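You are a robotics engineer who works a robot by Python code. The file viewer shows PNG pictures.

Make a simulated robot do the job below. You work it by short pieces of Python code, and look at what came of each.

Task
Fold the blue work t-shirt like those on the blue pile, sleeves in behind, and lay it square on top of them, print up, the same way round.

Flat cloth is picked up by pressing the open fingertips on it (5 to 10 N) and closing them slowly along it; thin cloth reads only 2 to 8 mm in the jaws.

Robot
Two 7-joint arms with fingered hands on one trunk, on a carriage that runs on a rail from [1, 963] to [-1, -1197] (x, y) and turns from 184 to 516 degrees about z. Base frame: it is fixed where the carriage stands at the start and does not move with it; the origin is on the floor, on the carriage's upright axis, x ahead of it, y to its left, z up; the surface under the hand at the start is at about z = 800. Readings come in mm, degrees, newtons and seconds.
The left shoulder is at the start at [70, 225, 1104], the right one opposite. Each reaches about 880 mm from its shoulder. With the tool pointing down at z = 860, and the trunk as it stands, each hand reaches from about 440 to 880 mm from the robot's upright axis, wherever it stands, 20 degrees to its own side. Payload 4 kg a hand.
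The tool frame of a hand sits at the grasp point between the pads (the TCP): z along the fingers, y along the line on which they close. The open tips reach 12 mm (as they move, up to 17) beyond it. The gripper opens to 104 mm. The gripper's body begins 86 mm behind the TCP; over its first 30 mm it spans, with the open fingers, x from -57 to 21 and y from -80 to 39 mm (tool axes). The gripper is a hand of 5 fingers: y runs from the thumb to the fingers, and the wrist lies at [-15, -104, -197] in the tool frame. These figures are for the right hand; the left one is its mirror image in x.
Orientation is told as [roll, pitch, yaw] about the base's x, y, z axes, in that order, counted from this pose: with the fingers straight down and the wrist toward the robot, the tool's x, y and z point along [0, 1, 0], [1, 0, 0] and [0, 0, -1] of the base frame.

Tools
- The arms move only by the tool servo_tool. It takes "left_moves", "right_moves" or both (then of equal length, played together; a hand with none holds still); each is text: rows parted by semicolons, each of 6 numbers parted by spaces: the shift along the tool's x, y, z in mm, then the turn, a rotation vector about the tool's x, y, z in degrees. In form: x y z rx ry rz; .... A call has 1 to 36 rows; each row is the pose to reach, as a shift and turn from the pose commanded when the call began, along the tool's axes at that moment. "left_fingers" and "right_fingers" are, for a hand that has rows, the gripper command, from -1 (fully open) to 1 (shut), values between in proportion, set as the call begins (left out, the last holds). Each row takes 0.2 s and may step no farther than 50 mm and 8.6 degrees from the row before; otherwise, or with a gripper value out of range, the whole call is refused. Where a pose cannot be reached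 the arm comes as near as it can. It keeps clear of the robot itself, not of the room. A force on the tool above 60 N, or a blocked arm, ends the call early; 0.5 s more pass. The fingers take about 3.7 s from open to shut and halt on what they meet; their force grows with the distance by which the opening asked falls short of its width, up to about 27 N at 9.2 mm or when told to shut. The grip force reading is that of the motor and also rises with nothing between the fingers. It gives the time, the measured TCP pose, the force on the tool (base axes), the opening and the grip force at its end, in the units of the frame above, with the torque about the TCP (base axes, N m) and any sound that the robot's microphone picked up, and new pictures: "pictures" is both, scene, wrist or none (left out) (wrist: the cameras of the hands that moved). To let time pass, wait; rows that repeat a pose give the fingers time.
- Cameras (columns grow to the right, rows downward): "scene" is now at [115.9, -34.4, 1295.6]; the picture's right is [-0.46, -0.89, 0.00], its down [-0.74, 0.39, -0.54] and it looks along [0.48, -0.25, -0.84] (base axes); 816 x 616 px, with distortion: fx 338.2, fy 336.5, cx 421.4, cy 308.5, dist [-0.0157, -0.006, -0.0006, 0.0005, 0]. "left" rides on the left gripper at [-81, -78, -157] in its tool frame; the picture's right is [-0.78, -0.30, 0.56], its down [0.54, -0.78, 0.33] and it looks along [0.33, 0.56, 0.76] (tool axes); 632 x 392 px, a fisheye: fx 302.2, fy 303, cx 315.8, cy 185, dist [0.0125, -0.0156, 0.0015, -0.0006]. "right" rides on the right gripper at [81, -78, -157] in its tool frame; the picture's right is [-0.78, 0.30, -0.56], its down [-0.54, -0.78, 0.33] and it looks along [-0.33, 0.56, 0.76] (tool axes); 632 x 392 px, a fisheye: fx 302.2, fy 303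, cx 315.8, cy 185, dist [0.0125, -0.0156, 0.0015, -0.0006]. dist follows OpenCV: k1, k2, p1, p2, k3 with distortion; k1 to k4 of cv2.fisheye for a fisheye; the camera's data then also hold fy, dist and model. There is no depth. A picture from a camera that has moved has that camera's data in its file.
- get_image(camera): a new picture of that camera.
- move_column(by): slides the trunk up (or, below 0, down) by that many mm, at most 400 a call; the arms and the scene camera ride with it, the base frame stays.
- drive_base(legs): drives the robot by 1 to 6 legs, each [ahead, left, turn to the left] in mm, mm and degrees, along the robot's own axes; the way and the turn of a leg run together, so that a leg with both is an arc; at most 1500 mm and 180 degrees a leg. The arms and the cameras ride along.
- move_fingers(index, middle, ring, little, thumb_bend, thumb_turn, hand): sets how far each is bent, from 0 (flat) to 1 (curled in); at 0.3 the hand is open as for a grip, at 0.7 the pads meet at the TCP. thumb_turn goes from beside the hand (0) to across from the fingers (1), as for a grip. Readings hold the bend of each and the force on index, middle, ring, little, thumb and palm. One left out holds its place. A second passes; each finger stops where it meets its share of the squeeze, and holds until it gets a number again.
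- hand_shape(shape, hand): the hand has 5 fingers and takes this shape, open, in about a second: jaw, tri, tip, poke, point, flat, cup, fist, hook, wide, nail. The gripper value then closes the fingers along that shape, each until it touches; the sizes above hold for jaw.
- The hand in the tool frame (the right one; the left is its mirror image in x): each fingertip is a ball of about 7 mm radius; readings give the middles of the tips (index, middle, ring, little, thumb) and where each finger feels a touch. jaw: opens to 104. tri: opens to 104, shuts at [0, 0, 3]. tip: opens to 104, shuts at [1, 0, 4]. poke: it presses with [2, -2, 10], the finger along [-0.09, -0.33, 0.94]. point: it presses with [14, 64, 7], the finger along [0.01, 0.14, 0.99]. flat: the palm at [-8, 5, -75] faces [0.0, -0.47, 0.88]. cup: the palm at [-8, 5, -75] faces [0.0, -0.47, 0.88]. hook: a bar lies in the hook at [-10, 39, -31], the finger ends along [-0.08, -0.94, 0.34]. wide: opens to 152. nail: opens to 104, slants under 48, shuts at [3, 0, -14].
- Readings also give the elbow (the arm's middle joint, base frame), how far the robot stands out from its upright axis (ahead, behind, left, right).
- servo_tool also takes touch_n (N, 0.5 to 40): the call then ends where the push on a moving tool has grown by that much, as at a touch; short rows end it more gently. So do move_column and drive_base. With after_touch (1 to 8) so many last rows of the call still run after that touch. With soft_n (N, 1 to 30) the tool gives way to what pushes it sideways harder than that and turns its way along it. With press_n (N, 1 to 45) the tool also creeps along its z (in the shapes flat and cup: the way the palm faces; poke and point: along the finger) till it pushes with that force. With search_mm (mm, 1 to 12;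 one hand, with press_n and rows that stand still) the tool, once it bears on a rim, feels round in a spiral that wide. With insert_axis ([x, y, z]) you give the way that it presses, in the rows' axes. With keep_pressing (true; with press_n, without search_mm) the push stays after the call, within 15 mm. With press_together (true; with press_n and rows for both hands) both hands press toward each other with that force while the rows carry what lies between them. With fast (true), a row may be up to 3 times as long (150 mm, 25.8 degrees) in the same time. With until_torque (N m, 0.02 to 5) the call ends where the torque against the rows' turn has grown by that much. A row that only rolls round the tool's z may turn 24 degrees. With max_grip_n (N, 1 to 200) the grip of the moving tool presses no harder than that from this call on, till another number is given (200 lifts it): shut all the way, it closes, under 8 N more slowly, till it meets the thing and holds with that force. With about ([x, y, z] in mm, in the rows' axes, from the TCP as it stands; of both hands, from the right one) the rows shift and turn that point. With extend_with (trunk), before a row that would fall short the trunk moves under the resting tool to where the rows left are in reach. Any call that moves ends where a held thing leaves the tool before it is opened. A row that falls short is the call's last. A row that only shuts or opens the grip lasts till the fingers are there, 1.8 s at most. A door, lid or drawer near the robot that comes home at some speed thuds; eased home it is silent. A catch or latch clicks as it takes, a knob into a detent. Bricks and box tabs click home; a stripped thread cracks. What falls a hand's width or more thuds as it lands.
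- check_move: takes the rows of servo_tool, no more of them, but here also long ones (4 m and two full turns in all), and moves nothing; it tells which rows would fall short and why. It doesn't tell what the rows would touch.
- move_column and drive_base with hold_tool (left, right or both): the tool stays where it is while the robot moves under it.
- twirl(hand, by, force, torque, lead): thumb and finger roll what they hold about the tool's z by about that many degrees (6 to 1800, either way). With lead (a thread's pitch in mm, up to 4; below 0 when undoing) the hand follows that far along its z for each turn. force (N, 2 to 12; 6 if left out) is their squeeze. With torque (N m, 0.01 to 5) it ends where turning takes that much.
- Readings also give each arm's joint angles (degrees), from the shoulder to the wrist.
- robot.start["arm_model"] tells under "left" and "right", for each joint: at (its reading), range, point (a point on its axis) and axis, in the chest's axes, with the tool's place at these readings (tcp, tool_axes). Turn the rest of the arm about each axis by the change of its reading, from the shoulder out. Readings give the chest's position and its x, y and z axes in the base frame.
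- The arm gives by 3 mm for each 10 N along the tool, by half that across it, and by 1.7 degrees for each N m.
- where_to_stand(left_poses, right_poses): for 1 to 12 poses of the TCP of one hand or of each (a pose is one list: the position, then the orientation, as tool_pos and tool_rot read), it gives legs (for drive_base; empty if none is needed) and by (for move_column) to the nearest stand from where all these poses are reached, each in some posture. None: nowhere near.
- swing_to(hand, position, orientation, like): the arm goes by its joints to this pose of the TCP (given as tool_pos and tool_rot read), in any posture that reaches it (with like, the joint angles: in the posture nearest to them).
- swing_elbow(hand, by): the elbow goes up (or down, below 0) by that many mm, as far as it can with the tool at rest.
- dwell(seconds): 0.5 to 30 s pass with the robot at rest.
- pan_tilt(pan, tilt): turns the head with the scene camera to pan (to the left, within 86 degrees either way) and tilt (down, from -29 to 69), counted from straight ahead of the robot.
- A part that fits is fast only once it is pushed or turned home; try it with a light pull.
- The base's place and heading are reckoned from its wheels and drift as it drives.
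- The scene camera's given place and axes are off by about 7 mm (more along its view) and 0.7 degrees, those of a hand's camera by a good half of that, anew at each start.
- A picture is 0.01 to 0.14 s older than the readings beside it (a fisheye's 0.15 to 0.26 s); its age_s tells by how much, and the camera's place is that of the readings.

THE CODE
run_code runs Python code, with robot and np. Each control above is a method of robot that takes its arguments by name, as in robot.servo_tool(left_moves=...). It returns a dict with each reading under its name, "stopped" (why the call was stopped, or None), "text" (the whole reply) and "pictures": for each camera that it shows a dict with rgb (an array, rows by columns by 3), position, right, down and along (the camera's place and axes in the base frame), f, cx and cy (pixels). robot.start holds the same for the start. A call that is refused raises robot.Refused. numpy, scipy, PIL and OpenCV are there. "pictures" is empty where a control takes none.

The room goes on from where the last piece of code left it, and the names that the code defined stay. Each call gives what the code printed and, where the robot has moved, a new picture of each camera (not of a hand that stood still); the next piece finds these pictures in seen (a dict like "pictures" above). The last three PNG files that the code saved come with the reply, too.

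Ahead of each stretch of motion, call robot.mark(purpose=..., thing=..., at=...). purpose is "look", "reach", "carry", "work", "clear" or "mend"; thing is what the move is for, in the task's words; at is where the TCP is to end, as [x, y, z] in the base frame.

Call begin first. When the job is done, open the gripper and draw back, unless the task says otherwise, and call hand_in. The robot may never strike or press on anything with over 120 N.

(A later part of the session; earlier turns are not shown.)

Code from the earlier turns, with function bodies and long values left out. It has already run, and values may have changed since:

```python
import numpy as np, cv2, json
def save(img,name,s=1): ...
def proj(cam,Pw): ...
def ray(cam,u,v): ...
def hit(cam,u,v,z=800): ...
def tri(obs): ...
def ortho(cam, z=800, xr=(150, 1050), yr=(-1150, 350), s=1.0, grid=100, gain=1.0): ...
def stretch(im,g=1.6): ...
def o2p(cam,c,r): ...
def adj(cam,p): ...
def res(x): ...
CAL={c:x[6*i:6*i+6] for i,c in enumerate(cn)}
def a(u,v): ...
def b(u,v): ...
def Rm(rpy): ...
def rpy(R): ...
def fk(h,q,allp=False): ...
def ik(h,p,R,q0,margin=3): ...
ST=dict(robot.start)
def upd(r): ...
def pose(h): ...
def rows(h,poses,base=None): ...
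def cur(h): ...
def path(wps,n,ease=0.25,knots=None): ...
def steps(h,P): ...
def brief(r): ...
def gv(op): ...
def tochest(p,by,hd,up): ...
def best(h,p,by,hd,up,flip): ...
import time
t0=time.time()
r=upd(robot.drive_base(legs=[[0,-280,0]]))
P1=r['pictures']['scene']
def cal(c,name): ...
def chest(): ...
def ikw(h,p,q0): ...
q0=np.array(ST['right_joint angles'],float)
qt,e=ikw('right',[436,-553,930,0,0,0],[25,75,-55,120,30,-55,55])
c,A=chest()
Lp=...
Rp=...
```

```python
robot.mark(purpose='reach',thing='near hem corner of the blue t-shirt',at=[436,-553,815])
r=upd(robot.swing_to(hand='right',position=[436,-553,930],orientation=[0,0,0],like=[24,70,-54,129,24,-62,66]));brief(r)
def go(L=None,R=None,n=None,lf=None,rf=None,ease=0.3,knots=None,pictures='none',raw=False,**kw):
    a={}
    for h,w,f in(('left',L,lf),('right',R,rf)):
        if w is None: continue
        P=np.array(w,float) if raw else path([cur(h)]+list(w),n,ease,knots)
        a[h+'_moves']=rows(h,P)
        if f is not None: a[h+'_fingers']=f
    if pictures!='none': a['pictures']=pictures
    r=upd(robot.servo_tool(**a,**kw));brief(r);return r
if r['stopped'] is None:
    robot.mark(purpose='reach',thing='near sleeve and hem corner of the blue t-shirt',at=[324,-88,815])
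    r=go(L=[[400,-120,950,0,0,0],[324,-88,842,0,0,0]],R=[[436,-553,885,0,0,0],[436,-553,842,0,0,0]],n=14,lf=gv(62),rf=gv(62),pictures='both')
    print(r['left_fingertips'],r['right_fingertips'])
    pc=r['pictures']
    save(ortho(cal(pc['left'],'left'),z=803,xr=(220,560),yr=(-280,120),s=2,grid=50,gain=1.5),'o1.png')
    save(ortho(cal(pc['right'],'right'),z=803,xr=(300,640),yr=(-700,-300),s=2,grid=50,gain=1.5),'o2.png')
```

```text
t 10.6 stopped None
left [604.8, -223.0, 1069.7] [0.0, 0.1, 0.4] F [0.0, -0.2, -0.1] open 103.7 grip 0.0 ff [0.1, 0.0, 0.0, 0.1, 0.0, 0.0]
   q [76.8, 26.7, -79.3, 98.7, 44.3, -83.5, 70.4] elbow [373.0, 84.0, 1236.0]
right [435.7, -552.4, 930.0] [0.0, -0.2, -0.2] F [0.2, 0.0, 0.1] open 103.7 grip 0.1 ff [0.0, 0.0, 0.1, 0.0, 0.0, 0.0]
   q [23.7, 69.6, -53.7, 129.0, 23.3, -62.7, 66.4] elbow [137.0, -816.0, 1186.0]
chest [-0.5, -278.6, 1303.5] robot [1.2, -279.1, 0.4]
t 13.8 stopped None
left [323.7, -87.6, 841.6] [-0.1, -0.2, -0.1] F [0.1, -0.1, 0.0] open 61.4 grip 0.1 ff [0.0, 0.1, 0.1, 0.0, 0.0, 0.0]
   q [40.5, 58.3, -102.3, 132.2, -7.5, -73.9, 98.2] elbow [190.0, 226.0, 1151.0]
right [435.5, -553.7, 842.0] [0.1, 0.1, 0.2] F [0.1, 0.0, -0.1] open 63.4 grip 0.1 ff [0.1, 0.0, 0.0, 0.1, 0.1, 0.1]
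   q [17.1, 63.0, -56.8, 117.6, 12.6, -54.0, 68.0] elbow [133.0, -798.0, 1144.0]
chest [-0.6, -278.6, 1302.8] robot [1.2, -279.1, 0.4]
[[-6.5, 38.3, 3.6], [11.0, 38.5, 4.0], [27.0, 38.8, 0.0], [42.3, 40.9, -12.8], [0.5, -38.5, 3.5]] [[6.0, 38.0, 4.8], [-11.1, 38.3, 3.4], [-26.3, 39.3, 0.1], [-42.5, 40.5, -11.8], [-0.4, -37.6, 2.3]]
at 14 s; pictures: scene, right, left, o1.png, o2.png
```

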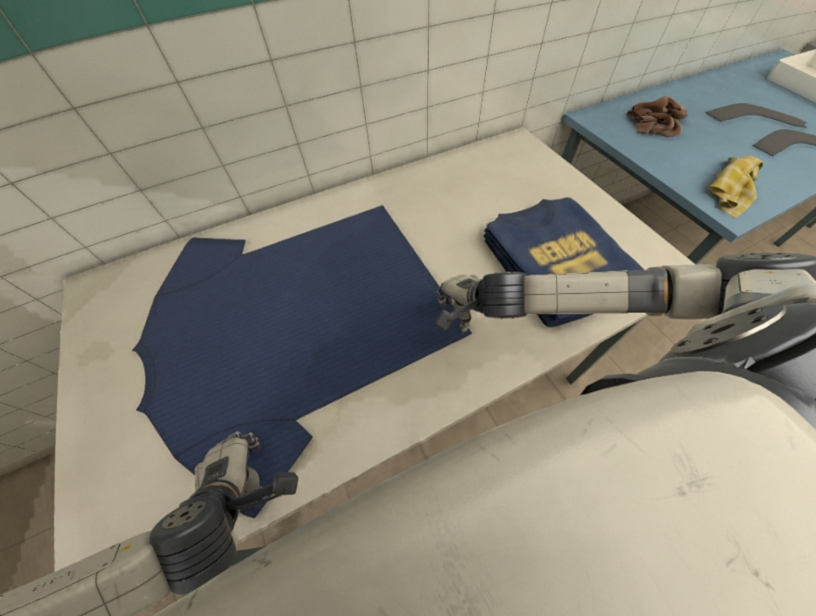

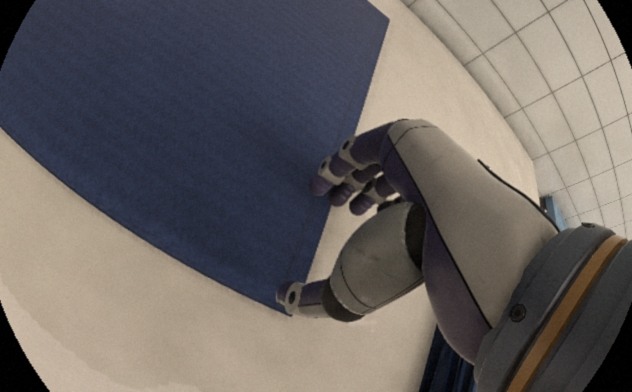

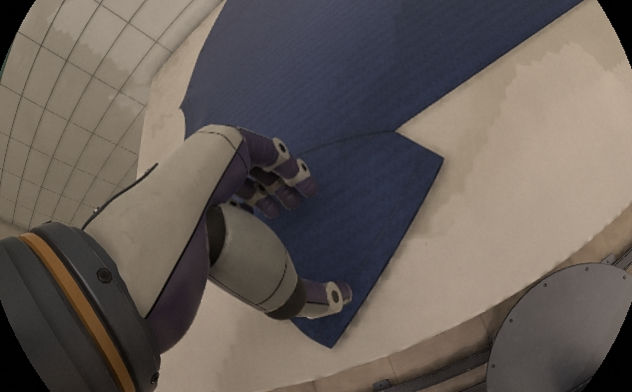

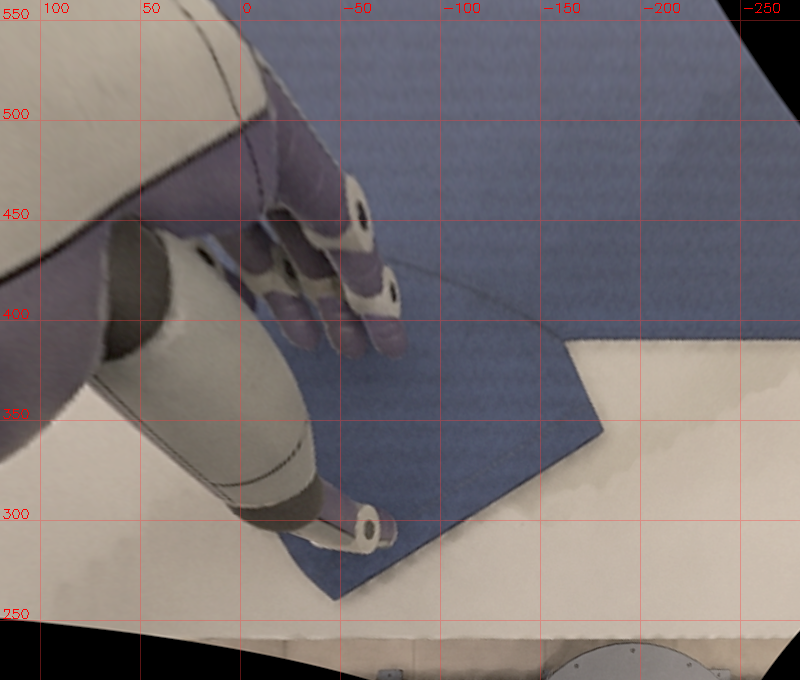

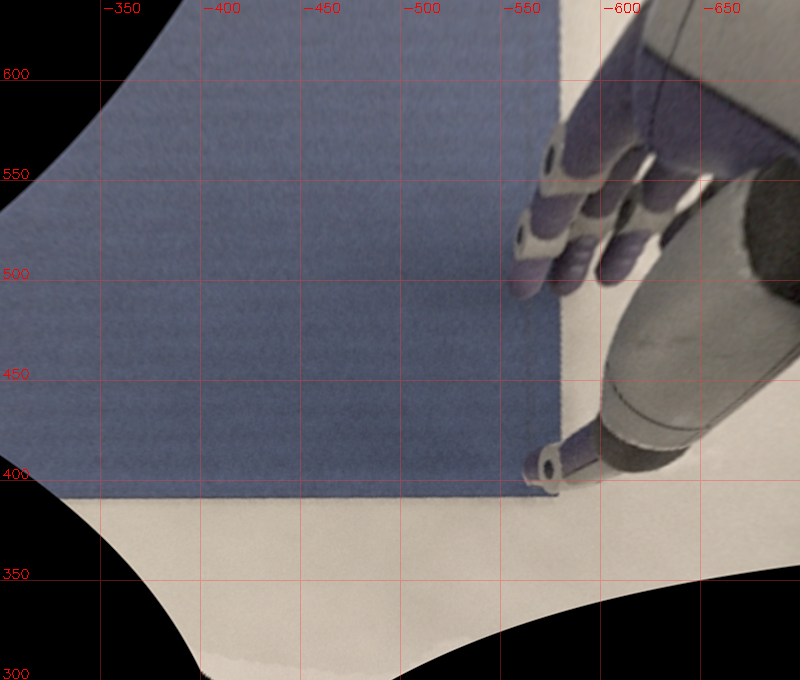

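```python
r=go(L=[[330,-85,818,0,0,0]],R=[[438,-553,818,0,0,0]],n=4,ease=0.4)
still=lambda n:'; '.join(['0 0 0 0 0 0']*n)
r=upd(robot.servo_tool(left_moves=still(5),right_moves=still(5),press_n=7));print(r['text'])
```

```text
t 15.0 stopped None
left [330.2, -85.8, 818.0] [0.2, 0.3, -0.1] F [-0.4, 0.1, -0.2] open 61.4 grip 0.1 ff [0.0, 0.0, 0.0, 0.0, 0.0, 0.0]
   q [39.3, 56.7, -102.0, 127.5, -7.8, -71.1, 98.6] elbow [192.0, 221.0, 1143.0]
right [438.5, -552.5, 817.6] [0.1, 0.1, 0.2] F [-0.1, 0.2, -0.1] open 63.4 grip 0.1 ff [0.0, 0.0, 0.1, 0.1, 0.1, 0.0]
   q [16.0, 60.3, -57.2, 113.5, 10.3, -51.8, 68.1] elbow [133.0, -790.0, 1130.0]
chest [-0.4, -278.7, 1302.8] robot [1.2, -279.1, 0.4]
t: 16.5
left_tool_pos: [330.5, -85.8, 812.8]
left_tool_rot: [0.2, 0.0, -0.1]
left_wrist_force: [-0.5, -0.3, 7.2]
left_mean force: [-0.1, -0.22, 4.13]
left_ft_torque: [0.06, -0.04, 0.05]
left_opening: 61.6
left_grasp_force: 0.1
left_shape: jaw
left_bend: [0.46, 0.46, 0.46, 0.46, 0.46, 1.0]
left_finger forces: [0.0, 0.1, 0.0, 0.0, 0.1, 0.1]
left_fingertips: [[-6.5, 38.3, 3.6], [11.0, 38.5, 4.0], [27.0, 38.8, 0.0], [42.3, 40.9, -12.8], [0.5, -38.5, 3.5]]
left_joint angles: [38.7, 56.3, -101.9, 126.4, -8.6, -70.6, 99.1]
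left_elbow: [192.0, 219.0, 1140.0]
right_tool_pos: [439.2, -552.7, 812.7]
right_tool_rot: [0.0, -0.4, 0.2]
right_wrist_force: [-0.2, 0.2, 6.8]
right_mean force: [-0.09, 0.1, 4.42]
right_ft_torque: [-0.07, -0.22, 0.03]
right_opening: 60.5
right_grasp_force: 0.0
right_shape: jaw
right_bend: [0.47, 0.47, 0.46, 0.46, 0.48, 0.99]
right_finger forces: [0.0, 0.0, 0.1, 0.0, 0.0, 0.1]
right_fingertips: [[5.6, 37.7, 4.1], [-11.4, 37.8, 2.8], [-26.3, 39.3, 0.1], [-42.5, 40.5, -11.8], [0.3, -40.1, 2.4]]
right_joint angles: [15.5, 59.7, -57.2, 112.5, 8.9, -51.1, 68.4]
right_elbow: [133.0, -788.0, 1126.0]
left joints allow a turn about the tool's z of: [80.0, -90.0]
right joints allow a turn about the tool's z of: [90.0, -40.0]
trunk travel left (down, up): [-798.0, 142.0]
robot x, y, heading: [1.2, -279.1, 0.4]
stands out: [510.0, 230.0, 1460.0, 1140.0]
chest position: [-1.8, -278.5, 1302.8]
chest axes: [[1.0, 0.0056, 0.0011], [-0.0056, 1.0, -0.0001], [-0.0011, 0.0001, 1.0]]
head pan, tilt: [-27.6, 57.1]
at 17 s; pictures: scene, right, left
```

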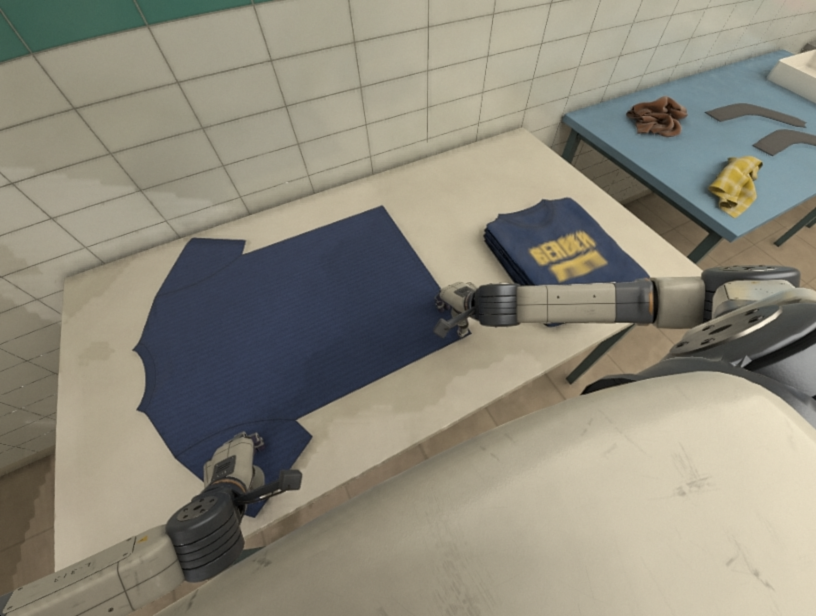

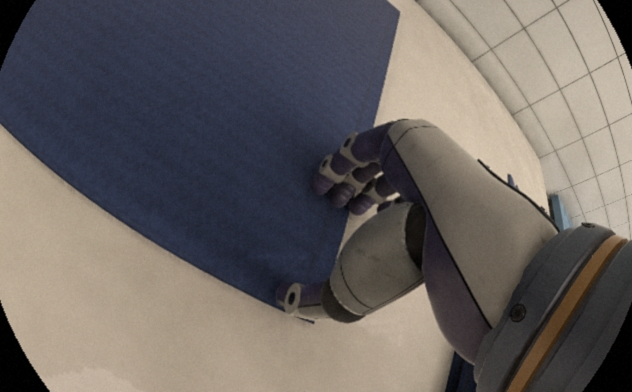

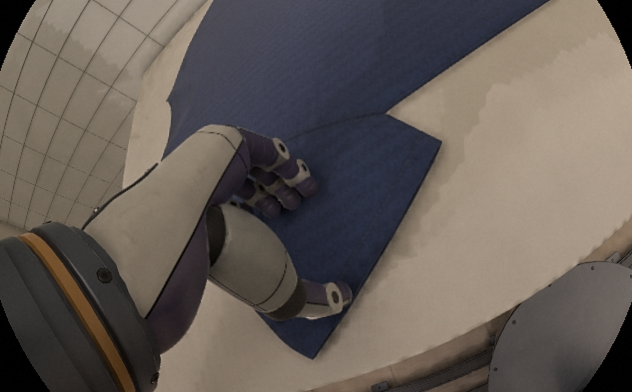

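```python
r=upd(robot.servo_tool(left_moves=still(12),right_moves='; '.join(['0 0 0 -1 0 0']*12),left_fingers=1,right_fingers=1,press_n=7));brief(r)
print(r['left_fingertips'],r['right_fingertips'])
```

```text
t 19.4 stopped None
left [331.1, -86.2, 814.2] [0.2, 0.0, -0.1] F [1.0, -0.6, 7.3] open 0.0 grip 26.9 ff [0.0, 0.0, 0.0, 0.1, 0.0, 0.0]
   q [38.9, 56.4, -101.8, 126.6, -8.4, -70.7, 98.9] elbow [192.0, 220.0, 1141.0]
right [438.8, -551.9, 813.7] [0.1, -1.0, -0.2] F [-0.8, 0.0, 7.0] open 0.0 grip 26.9 ff [0.1, 0.0, 0.1, 0.1, 0.0, 0.0]
   q [14.8, 59.6, -56.8, 113.0, 7.7, -51.4, 69.4] elbow [131.0, -788.0, 1125.0]
chest [-1.4, -278.6, 1302.8] robot [1.2, -279.1, 0.4]
[[-5.2, 2.3, 3.4], [10.1, 3.9, 4.3], [27.4, 0.6, 1.1], [42.2, 2.8, -12.3], [0.4, -13.1, 4.4]] [[5.8, 3.0, 4.8], [-11.0, 3.0, 4.1], [-28.8, 0.1, 0.4], [-42.6, 2.6, -11.7], [-1.4, -13.5, 3.2]]
at 20 s; pictures: scene, right, left
```

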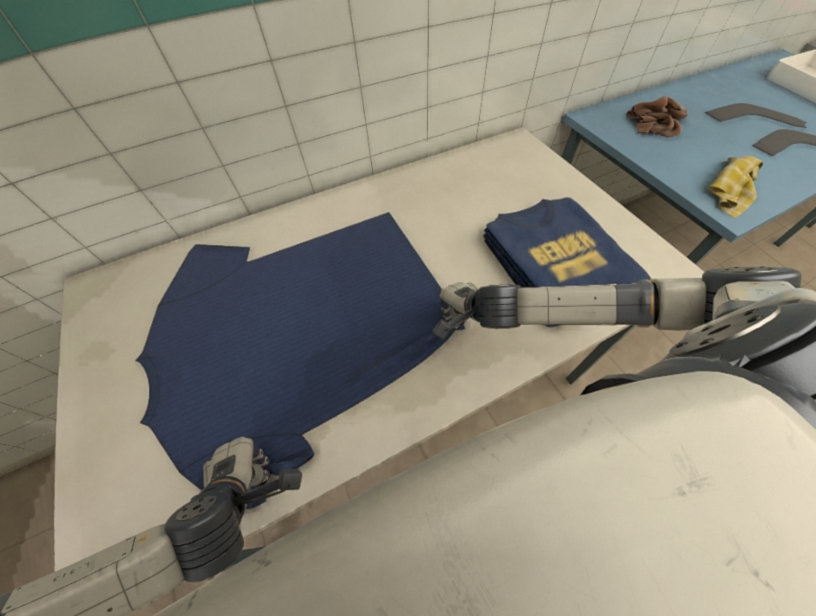

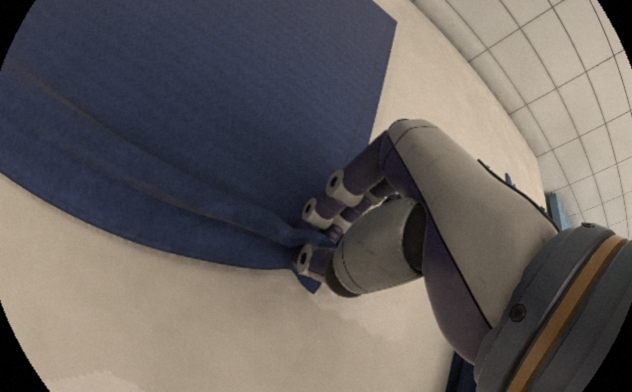

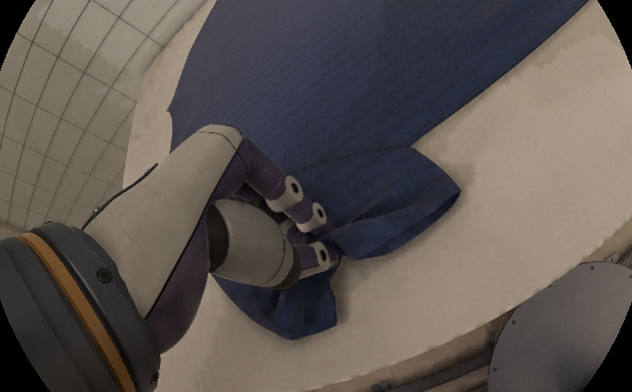

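```python
save(ortho(cal(seen['scene'],'scene'),z=803,xr=(200,1050),yr=(-700,250),s=1.4,grid=50,gain=1.6),'o1.png')
save(stretch(seen['right']['rgb'][150:330,200:420],1.8),'a.png',5)
save(stretch(seen['left']['rgb'][130:360,200:480],1.8),'b.png',4)
```

```text
at 20 s; pictures: o1.png, a.png, b.png
```

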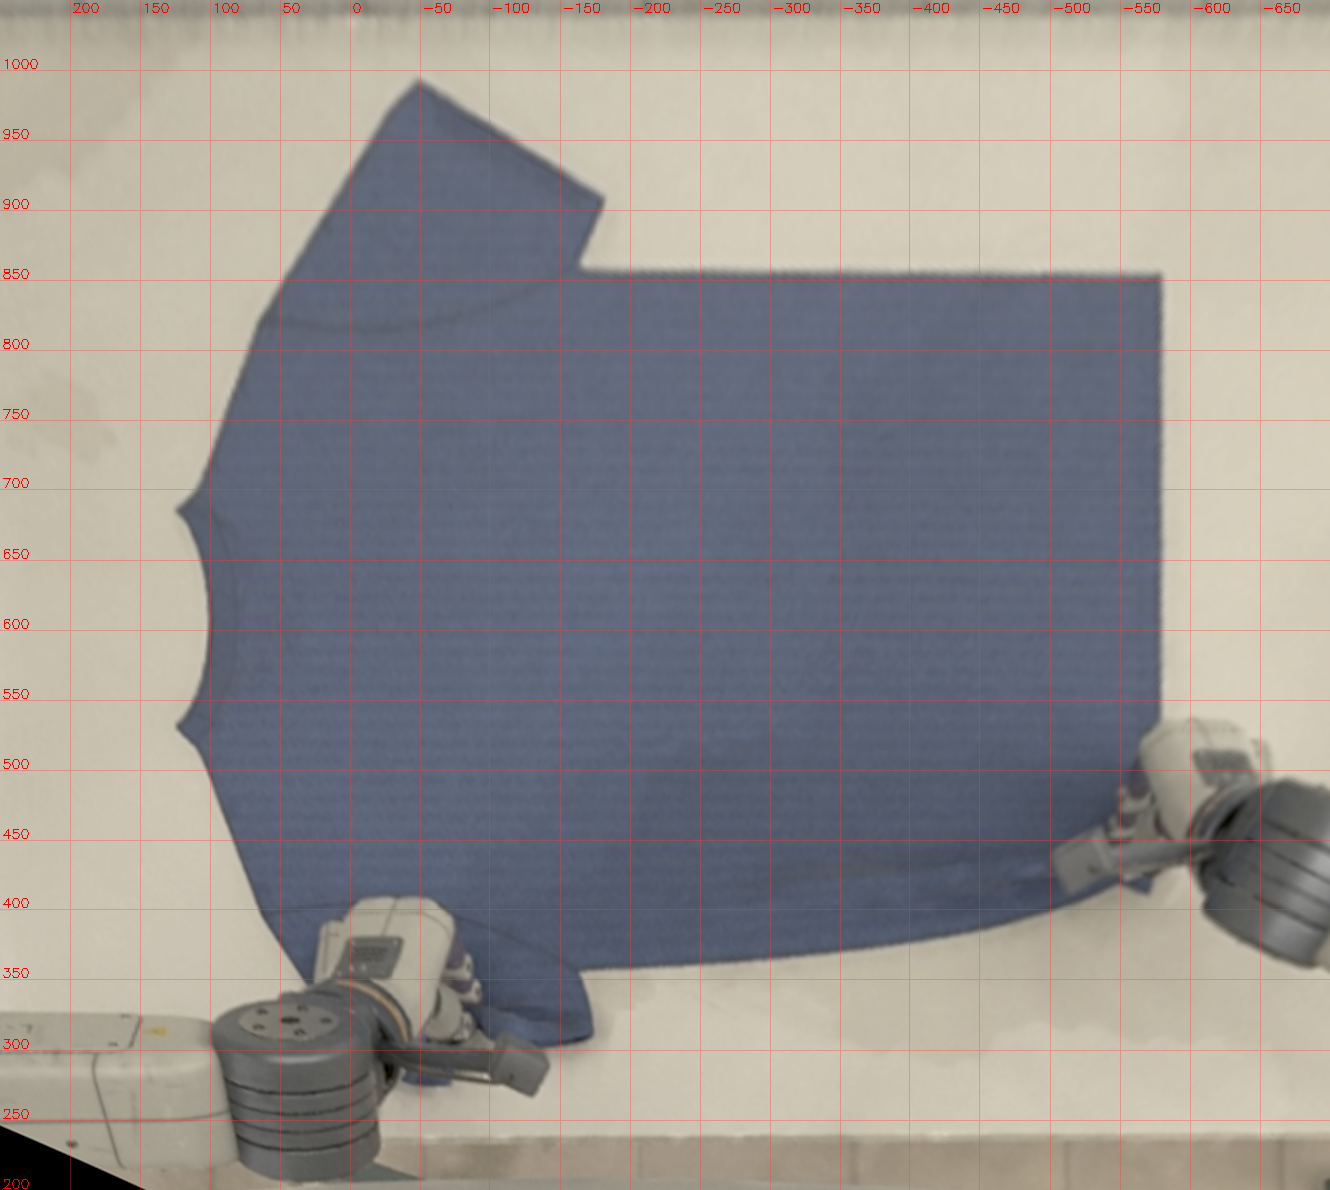

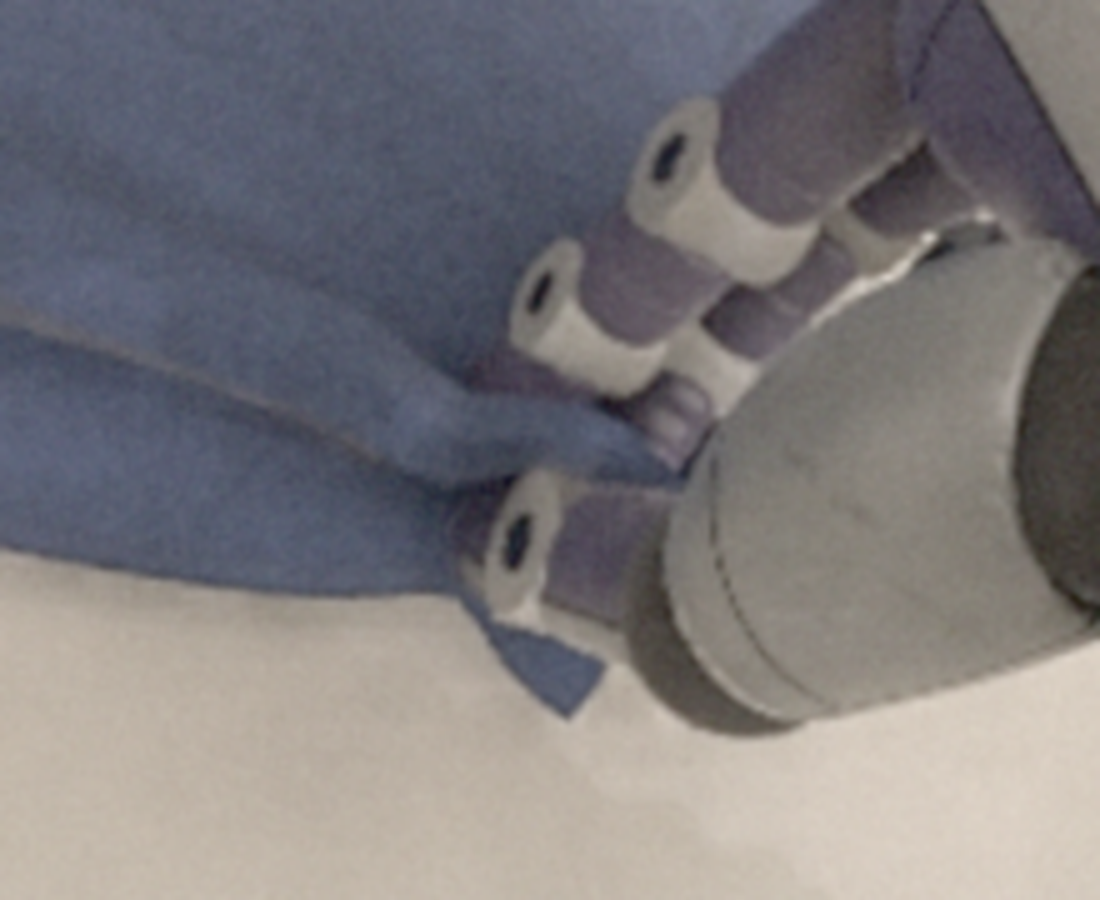

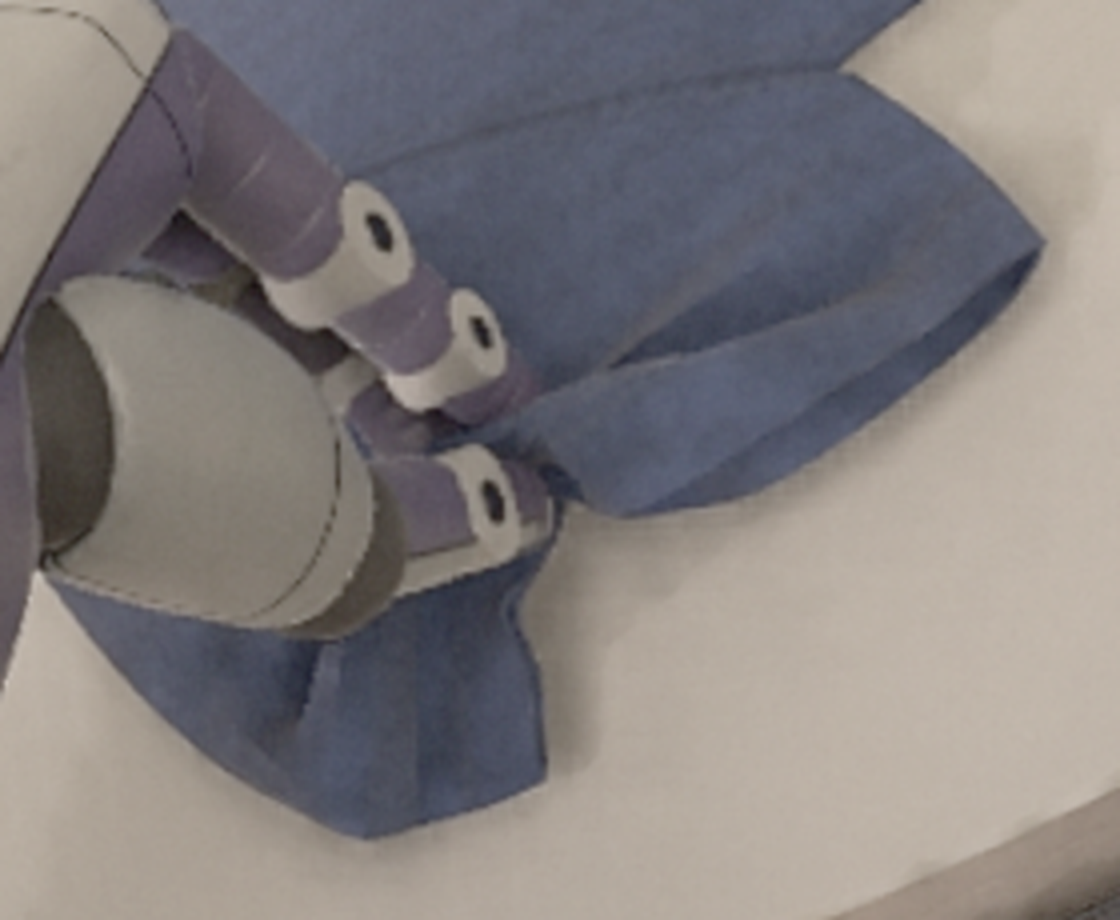

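```python
robot.mark(purpose='work',thing='fold the near side and sleeve of the blue t-shirt in',at=[600,-86,832])
r=go(L=[[350,-86,850,0,0,0],[410,-86,915,0,0,0],[475,-86,960,0,3,0],[535,-86,935,0,7,0],[578,-86,885,0,10,0]],
     R=[[446,-552,835,0,0,0],[472,-552,863,0,0,0],[508,-552,888,0,3,0],[535,-552,880,0,7,0],[542,-552,858,0,10,0]],n=18,ease=0.25,knots=[0,.5,1.5,2.5,3.3,4],pictures='both')
def top(z=806,**k):
    a=dict(xr=(200,1050),yr=(-700,250),s=1.4,grid=50,gain=1.6);a.update(k)
    save(ortho(cal(robot.get_image(camera='scene')['pictures']['scene'],'scene'),z=z,**a),'o1.png')
top()
```

```text
t 23.9 stopped None
left [577.8, -84.5, 880.4] [-0.2, 9.9, 0.0] F [-0.1, -0.3, 0.3] open 0.0 grip 27.1 ff [0.0, 0.1, 0.1, 0.0, 0.1, 0.0]
   q [64.1, 42.1, -89.4, 91.9, 45.0, -59.1, 62.3] elbow [306.0, 161.0, 1186.0]
right [541.9, -552.3, 854.2] [-0.2, 9.8, 0.2] F [0.0, 0.4, -0.5] open 0.0 grip 27.1 ff [0.1, 0.0, 0.1, 0.1, 0.0, 0.1]
   q [35.6, 49.9, -56.3, 96.4, 37.8, -61.9, 44.6] elbow [216.0, -752.0, 1120.0]
chest [-0.4, -278.6, 1302.4] robot [1.2, -279.1, 0.4]
at 24 s; pictures: scene, right, left, o1.png
```

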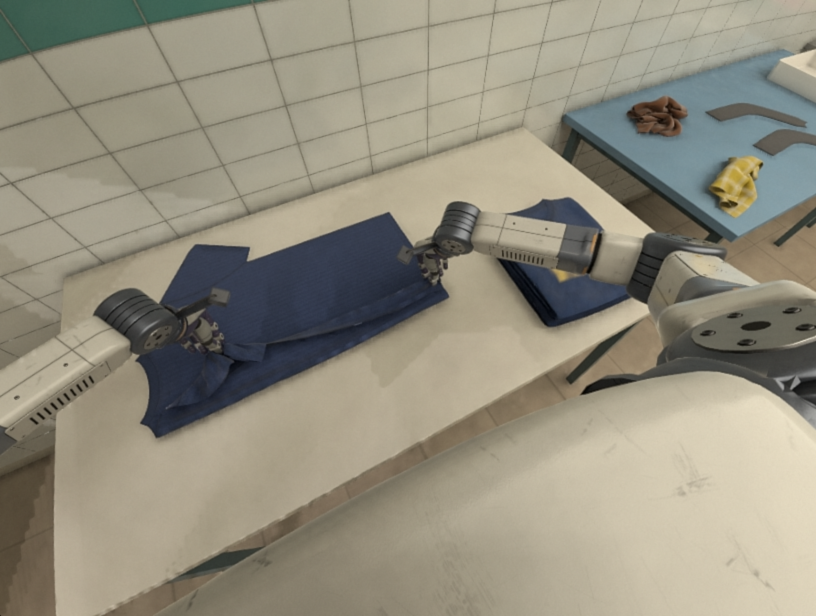

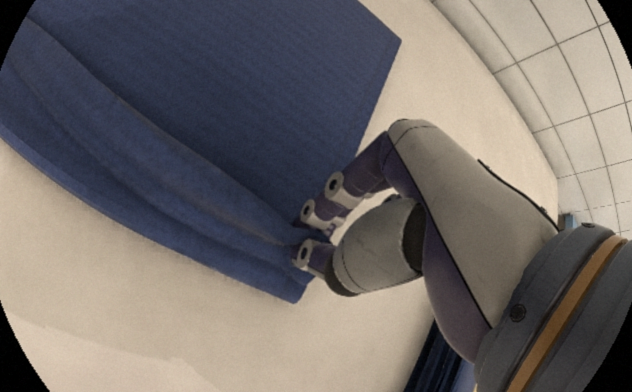

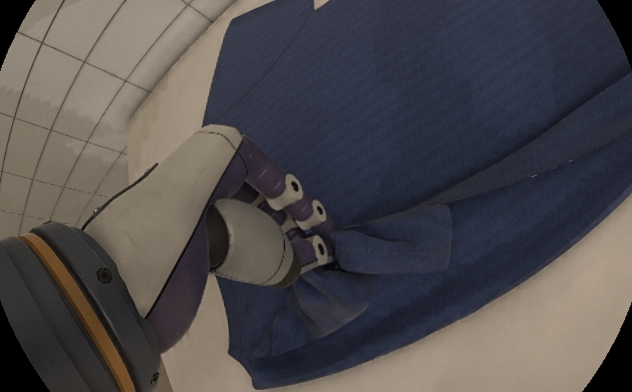

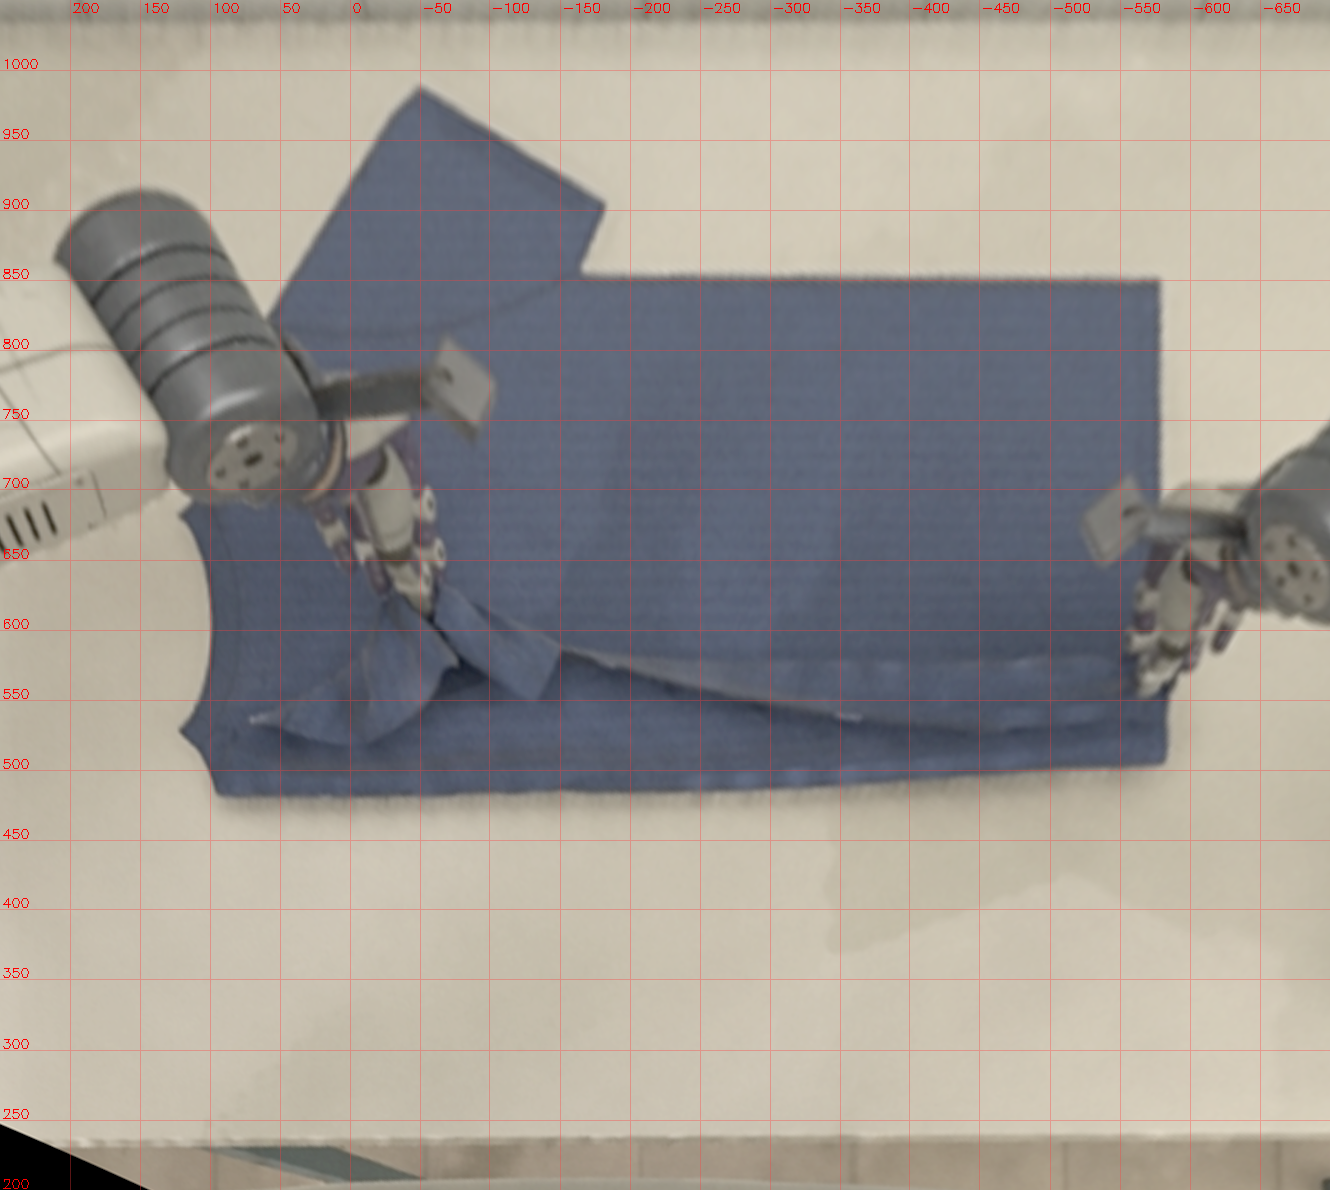

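```python
r=go(L=[[592,-85,856,0,14,0],[596,-85,834,0,18,0]],R=[[526,-552,839,0,14,0],[503,-552,829,0,18,0]],n=8,ease=0.3,pictures='both')
top(z=812)
```

```text
t 26.7 stopped None
left [595.6, -84.7, 834.3] [0.2, 17.9, 0.3] F [-0.3, 0.2, 0.1] open 0.0 grip 27.1 ff [0.0, 0.0, 0.0, 0.0, 0.0, 0.0]
   q [62.6, 34.1, -89.2, 74.9, 55.4, -57.5, 50.8] elbow [327.0, 122.0, 1168.0]
right [503.0, -552.0, 829.6] [0.0, 18.4, 0.0] F [0.1, 0.6, 0.1] open 0.0 grip 27.5 ff [0.0, 0.0, 0.0, 0.1, 0.0, 0.0]
   q [35.2, 50.1, -58.6, 95.5, 43.5, -65.3, 43.2] elbow [214.0, -752.0, 1119.0]
chest [-0.6, -278.5, 1302.5] robot [1.2, -279.1, 0.4]
at 27 s; pictures: scene, right, left, o1.png
```

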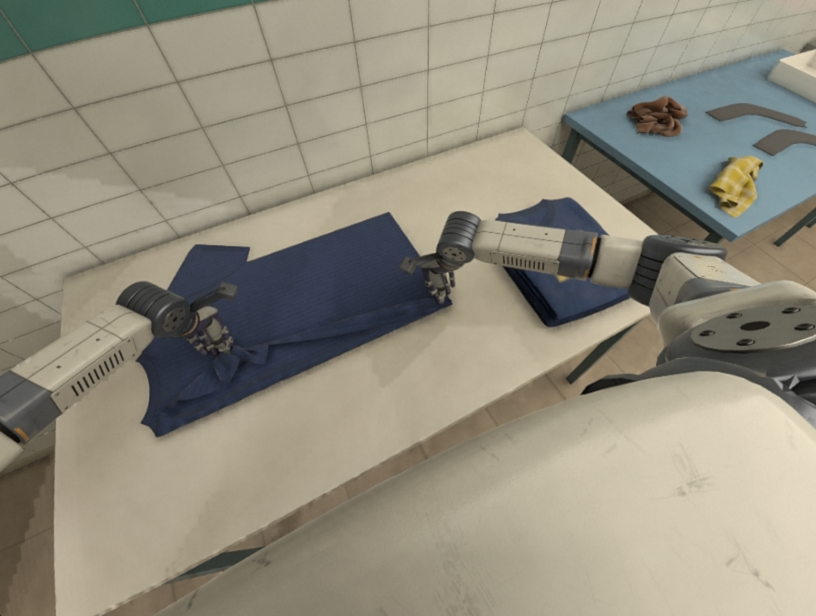

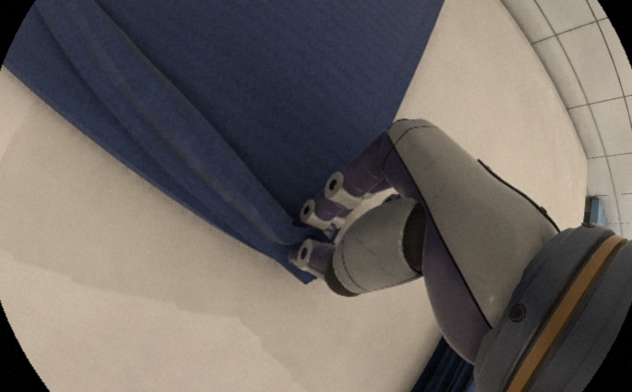

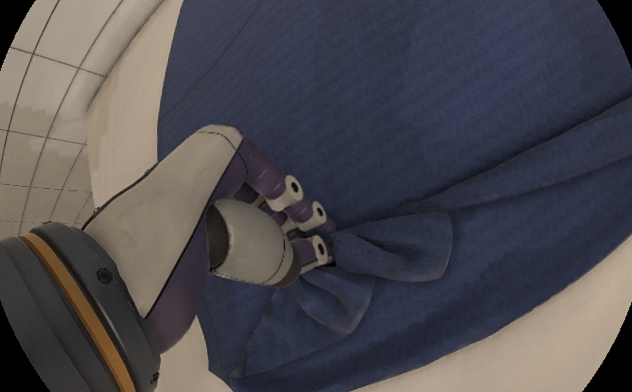

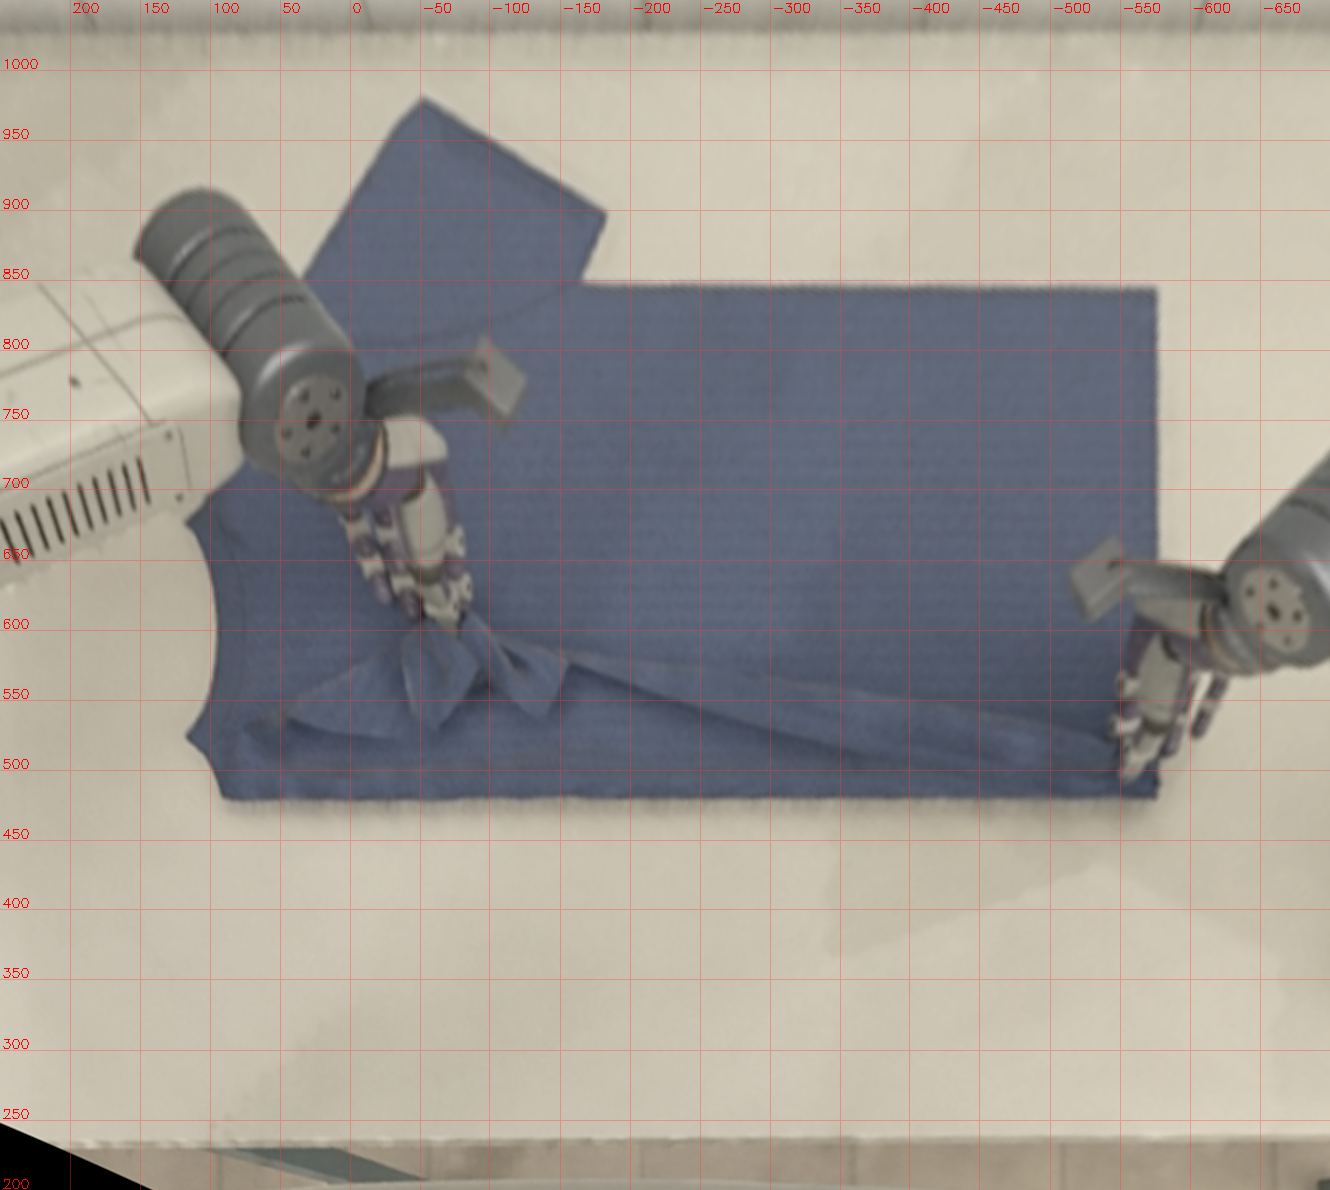

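```python
robot.mark(purpose='work',thing='let go and smooth the folded side of the blue t-shirt',at=[725,-85,870])
r=go(L=[[586,-85,834,0,17,0],[603,-85,833,0,6,0],[660,-85,829,0,-3,0],[705,-85,830,0,-5,0],[722,-80,872,0,-3,0]],
     R=[[498,-552,830,0,17,0],[517,-552,832,0,6,0],[565,-552,828,0,-3,0],[605,-552,829,0,-5,0],[620,-552,872,0,-3,0]],
     n=20,ease=0.05,knots=[0,4,8,13,16,20],lf=gv(40),rf=gv(40),pictures='both')
top(z=810)
```

```text
t 31.2 stopped None
left [721.7, -80.1, 872.0] [-0.4, -2.8, -0.3] F [-0.3, -0.3, 0.1] open 40.8 grip 0.1 ff [0.0, 0.0, 0.0, 0.0, 0.1, 0.1]
   q [65.1, 28.0, -88.0, 60.4, 42.6, -40.9, 53.4] elbow [349.0, 90.0, 1173.0]
right [619.5, -552.3, 872.4] [0.1, -3.2, 0.0] F [0.0, -0.1, -0.1] open 40.0 grip 0.0 ff [0.0, 0.1, 0.1, 0.0, 0.0, 0.0]
   q [38.6, 45.9, -56.2, 88.9, 28.7, -51.3, 46.7] elbow [236.0, -735.0, 1116.0]
chest [-0.6, -278.7, 1303.2] robot [1.2, -279.1, 0.4]
at 31 s; pictures: scene, right, left, o1.png
```

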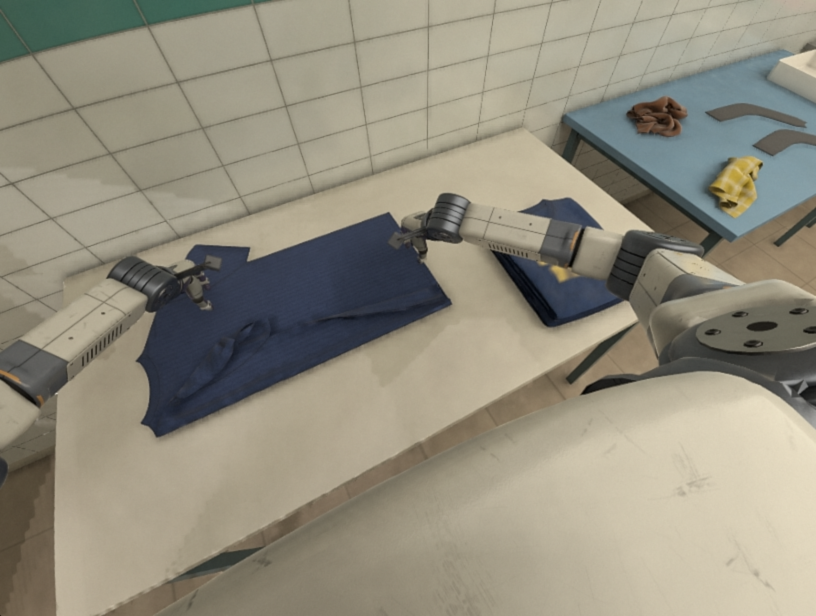

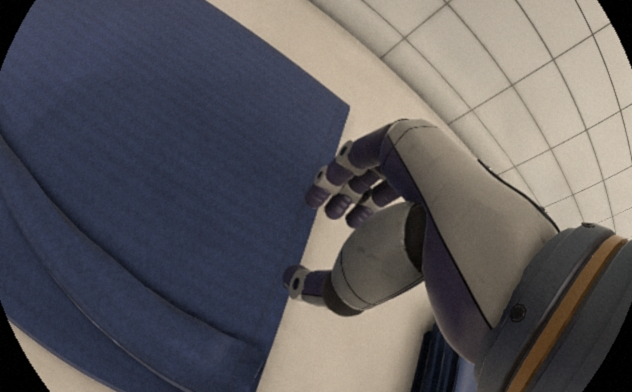

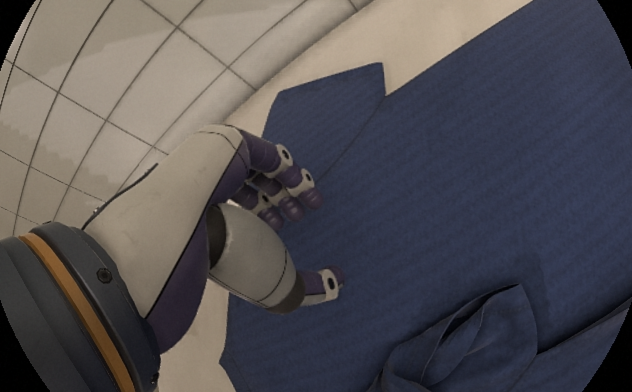

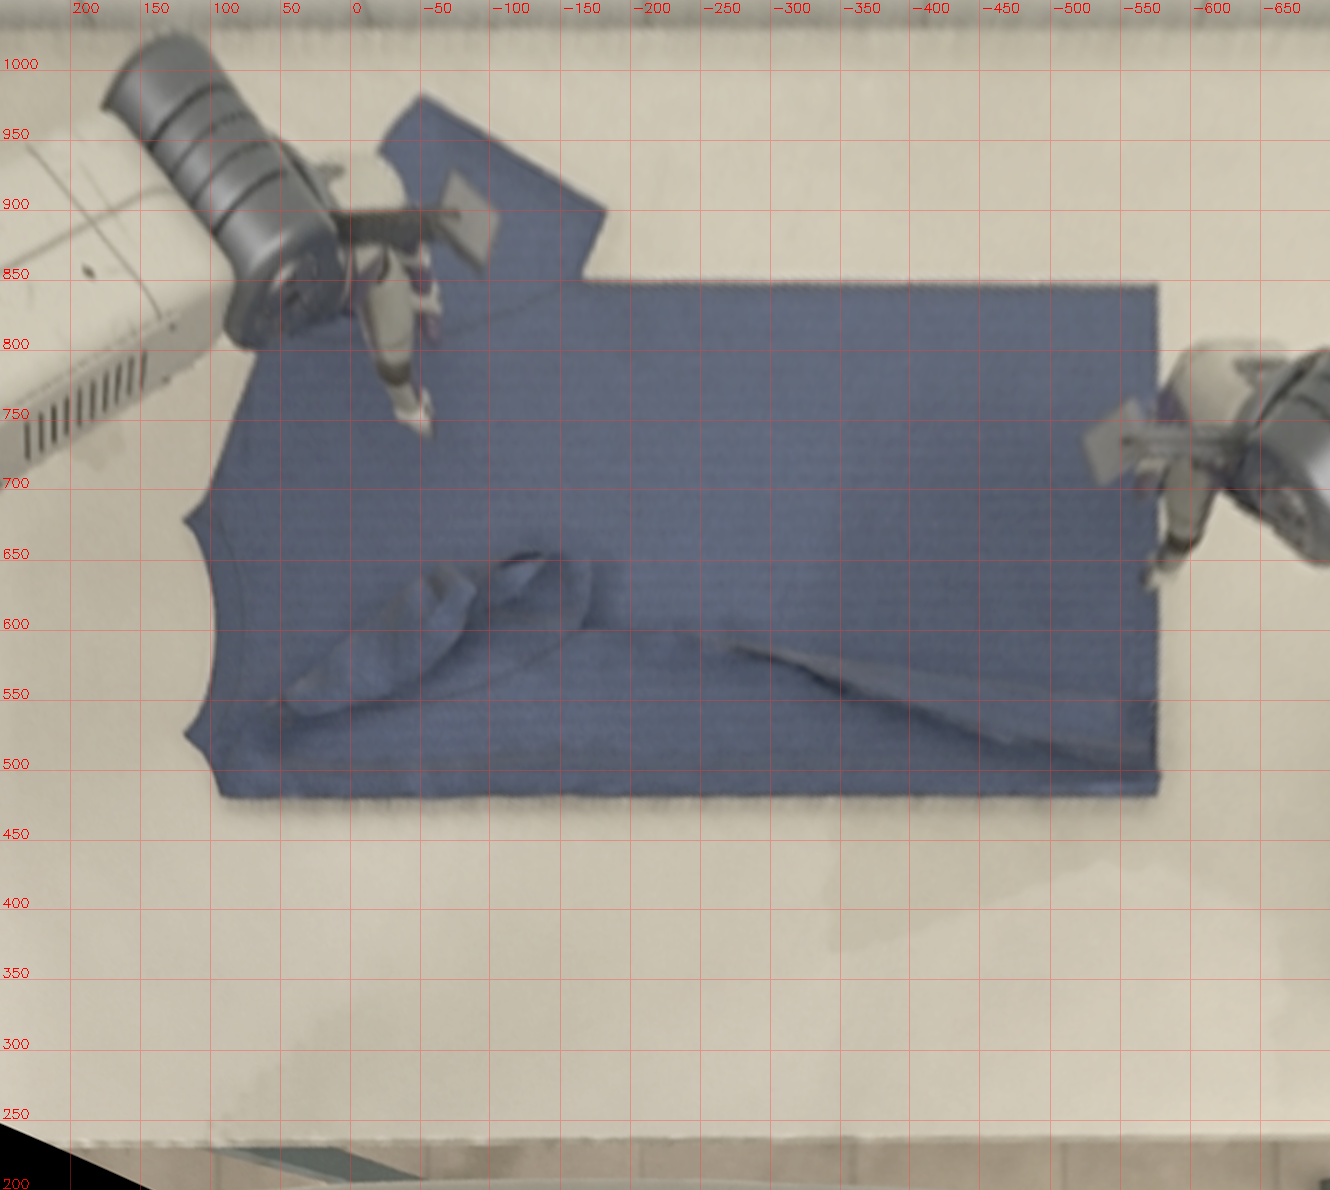

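```python
def avg(name,n=6):
    ps=[robot.get_image(camera=name)['pictures'][name] for i in range(n)]
    c=dict(ps[-1]);c['rgb']=np.mean([p['rgb'].astype(float) for p in ps],0).round().astype(np.uint8);return cal(c,name)
def boost(im,lo=10,hi=120): return np.clip((im.astype(float)-lo)/(hi-lo)*255,0,255).astype(np.uint8)
s=avg('scene');rr=avg('right');ll=avg('left')
save(boost(s['rgb'][260:450,120:470]),'a.png',4)
save(boost(rr['rgb'][100:392,0:340]),'b.png',3)
save(boost(ll['rgb'][220:392,320:632]),'c.png',4)
```

```text
at 31 s; pictures: a.png, b.png, c.png
```

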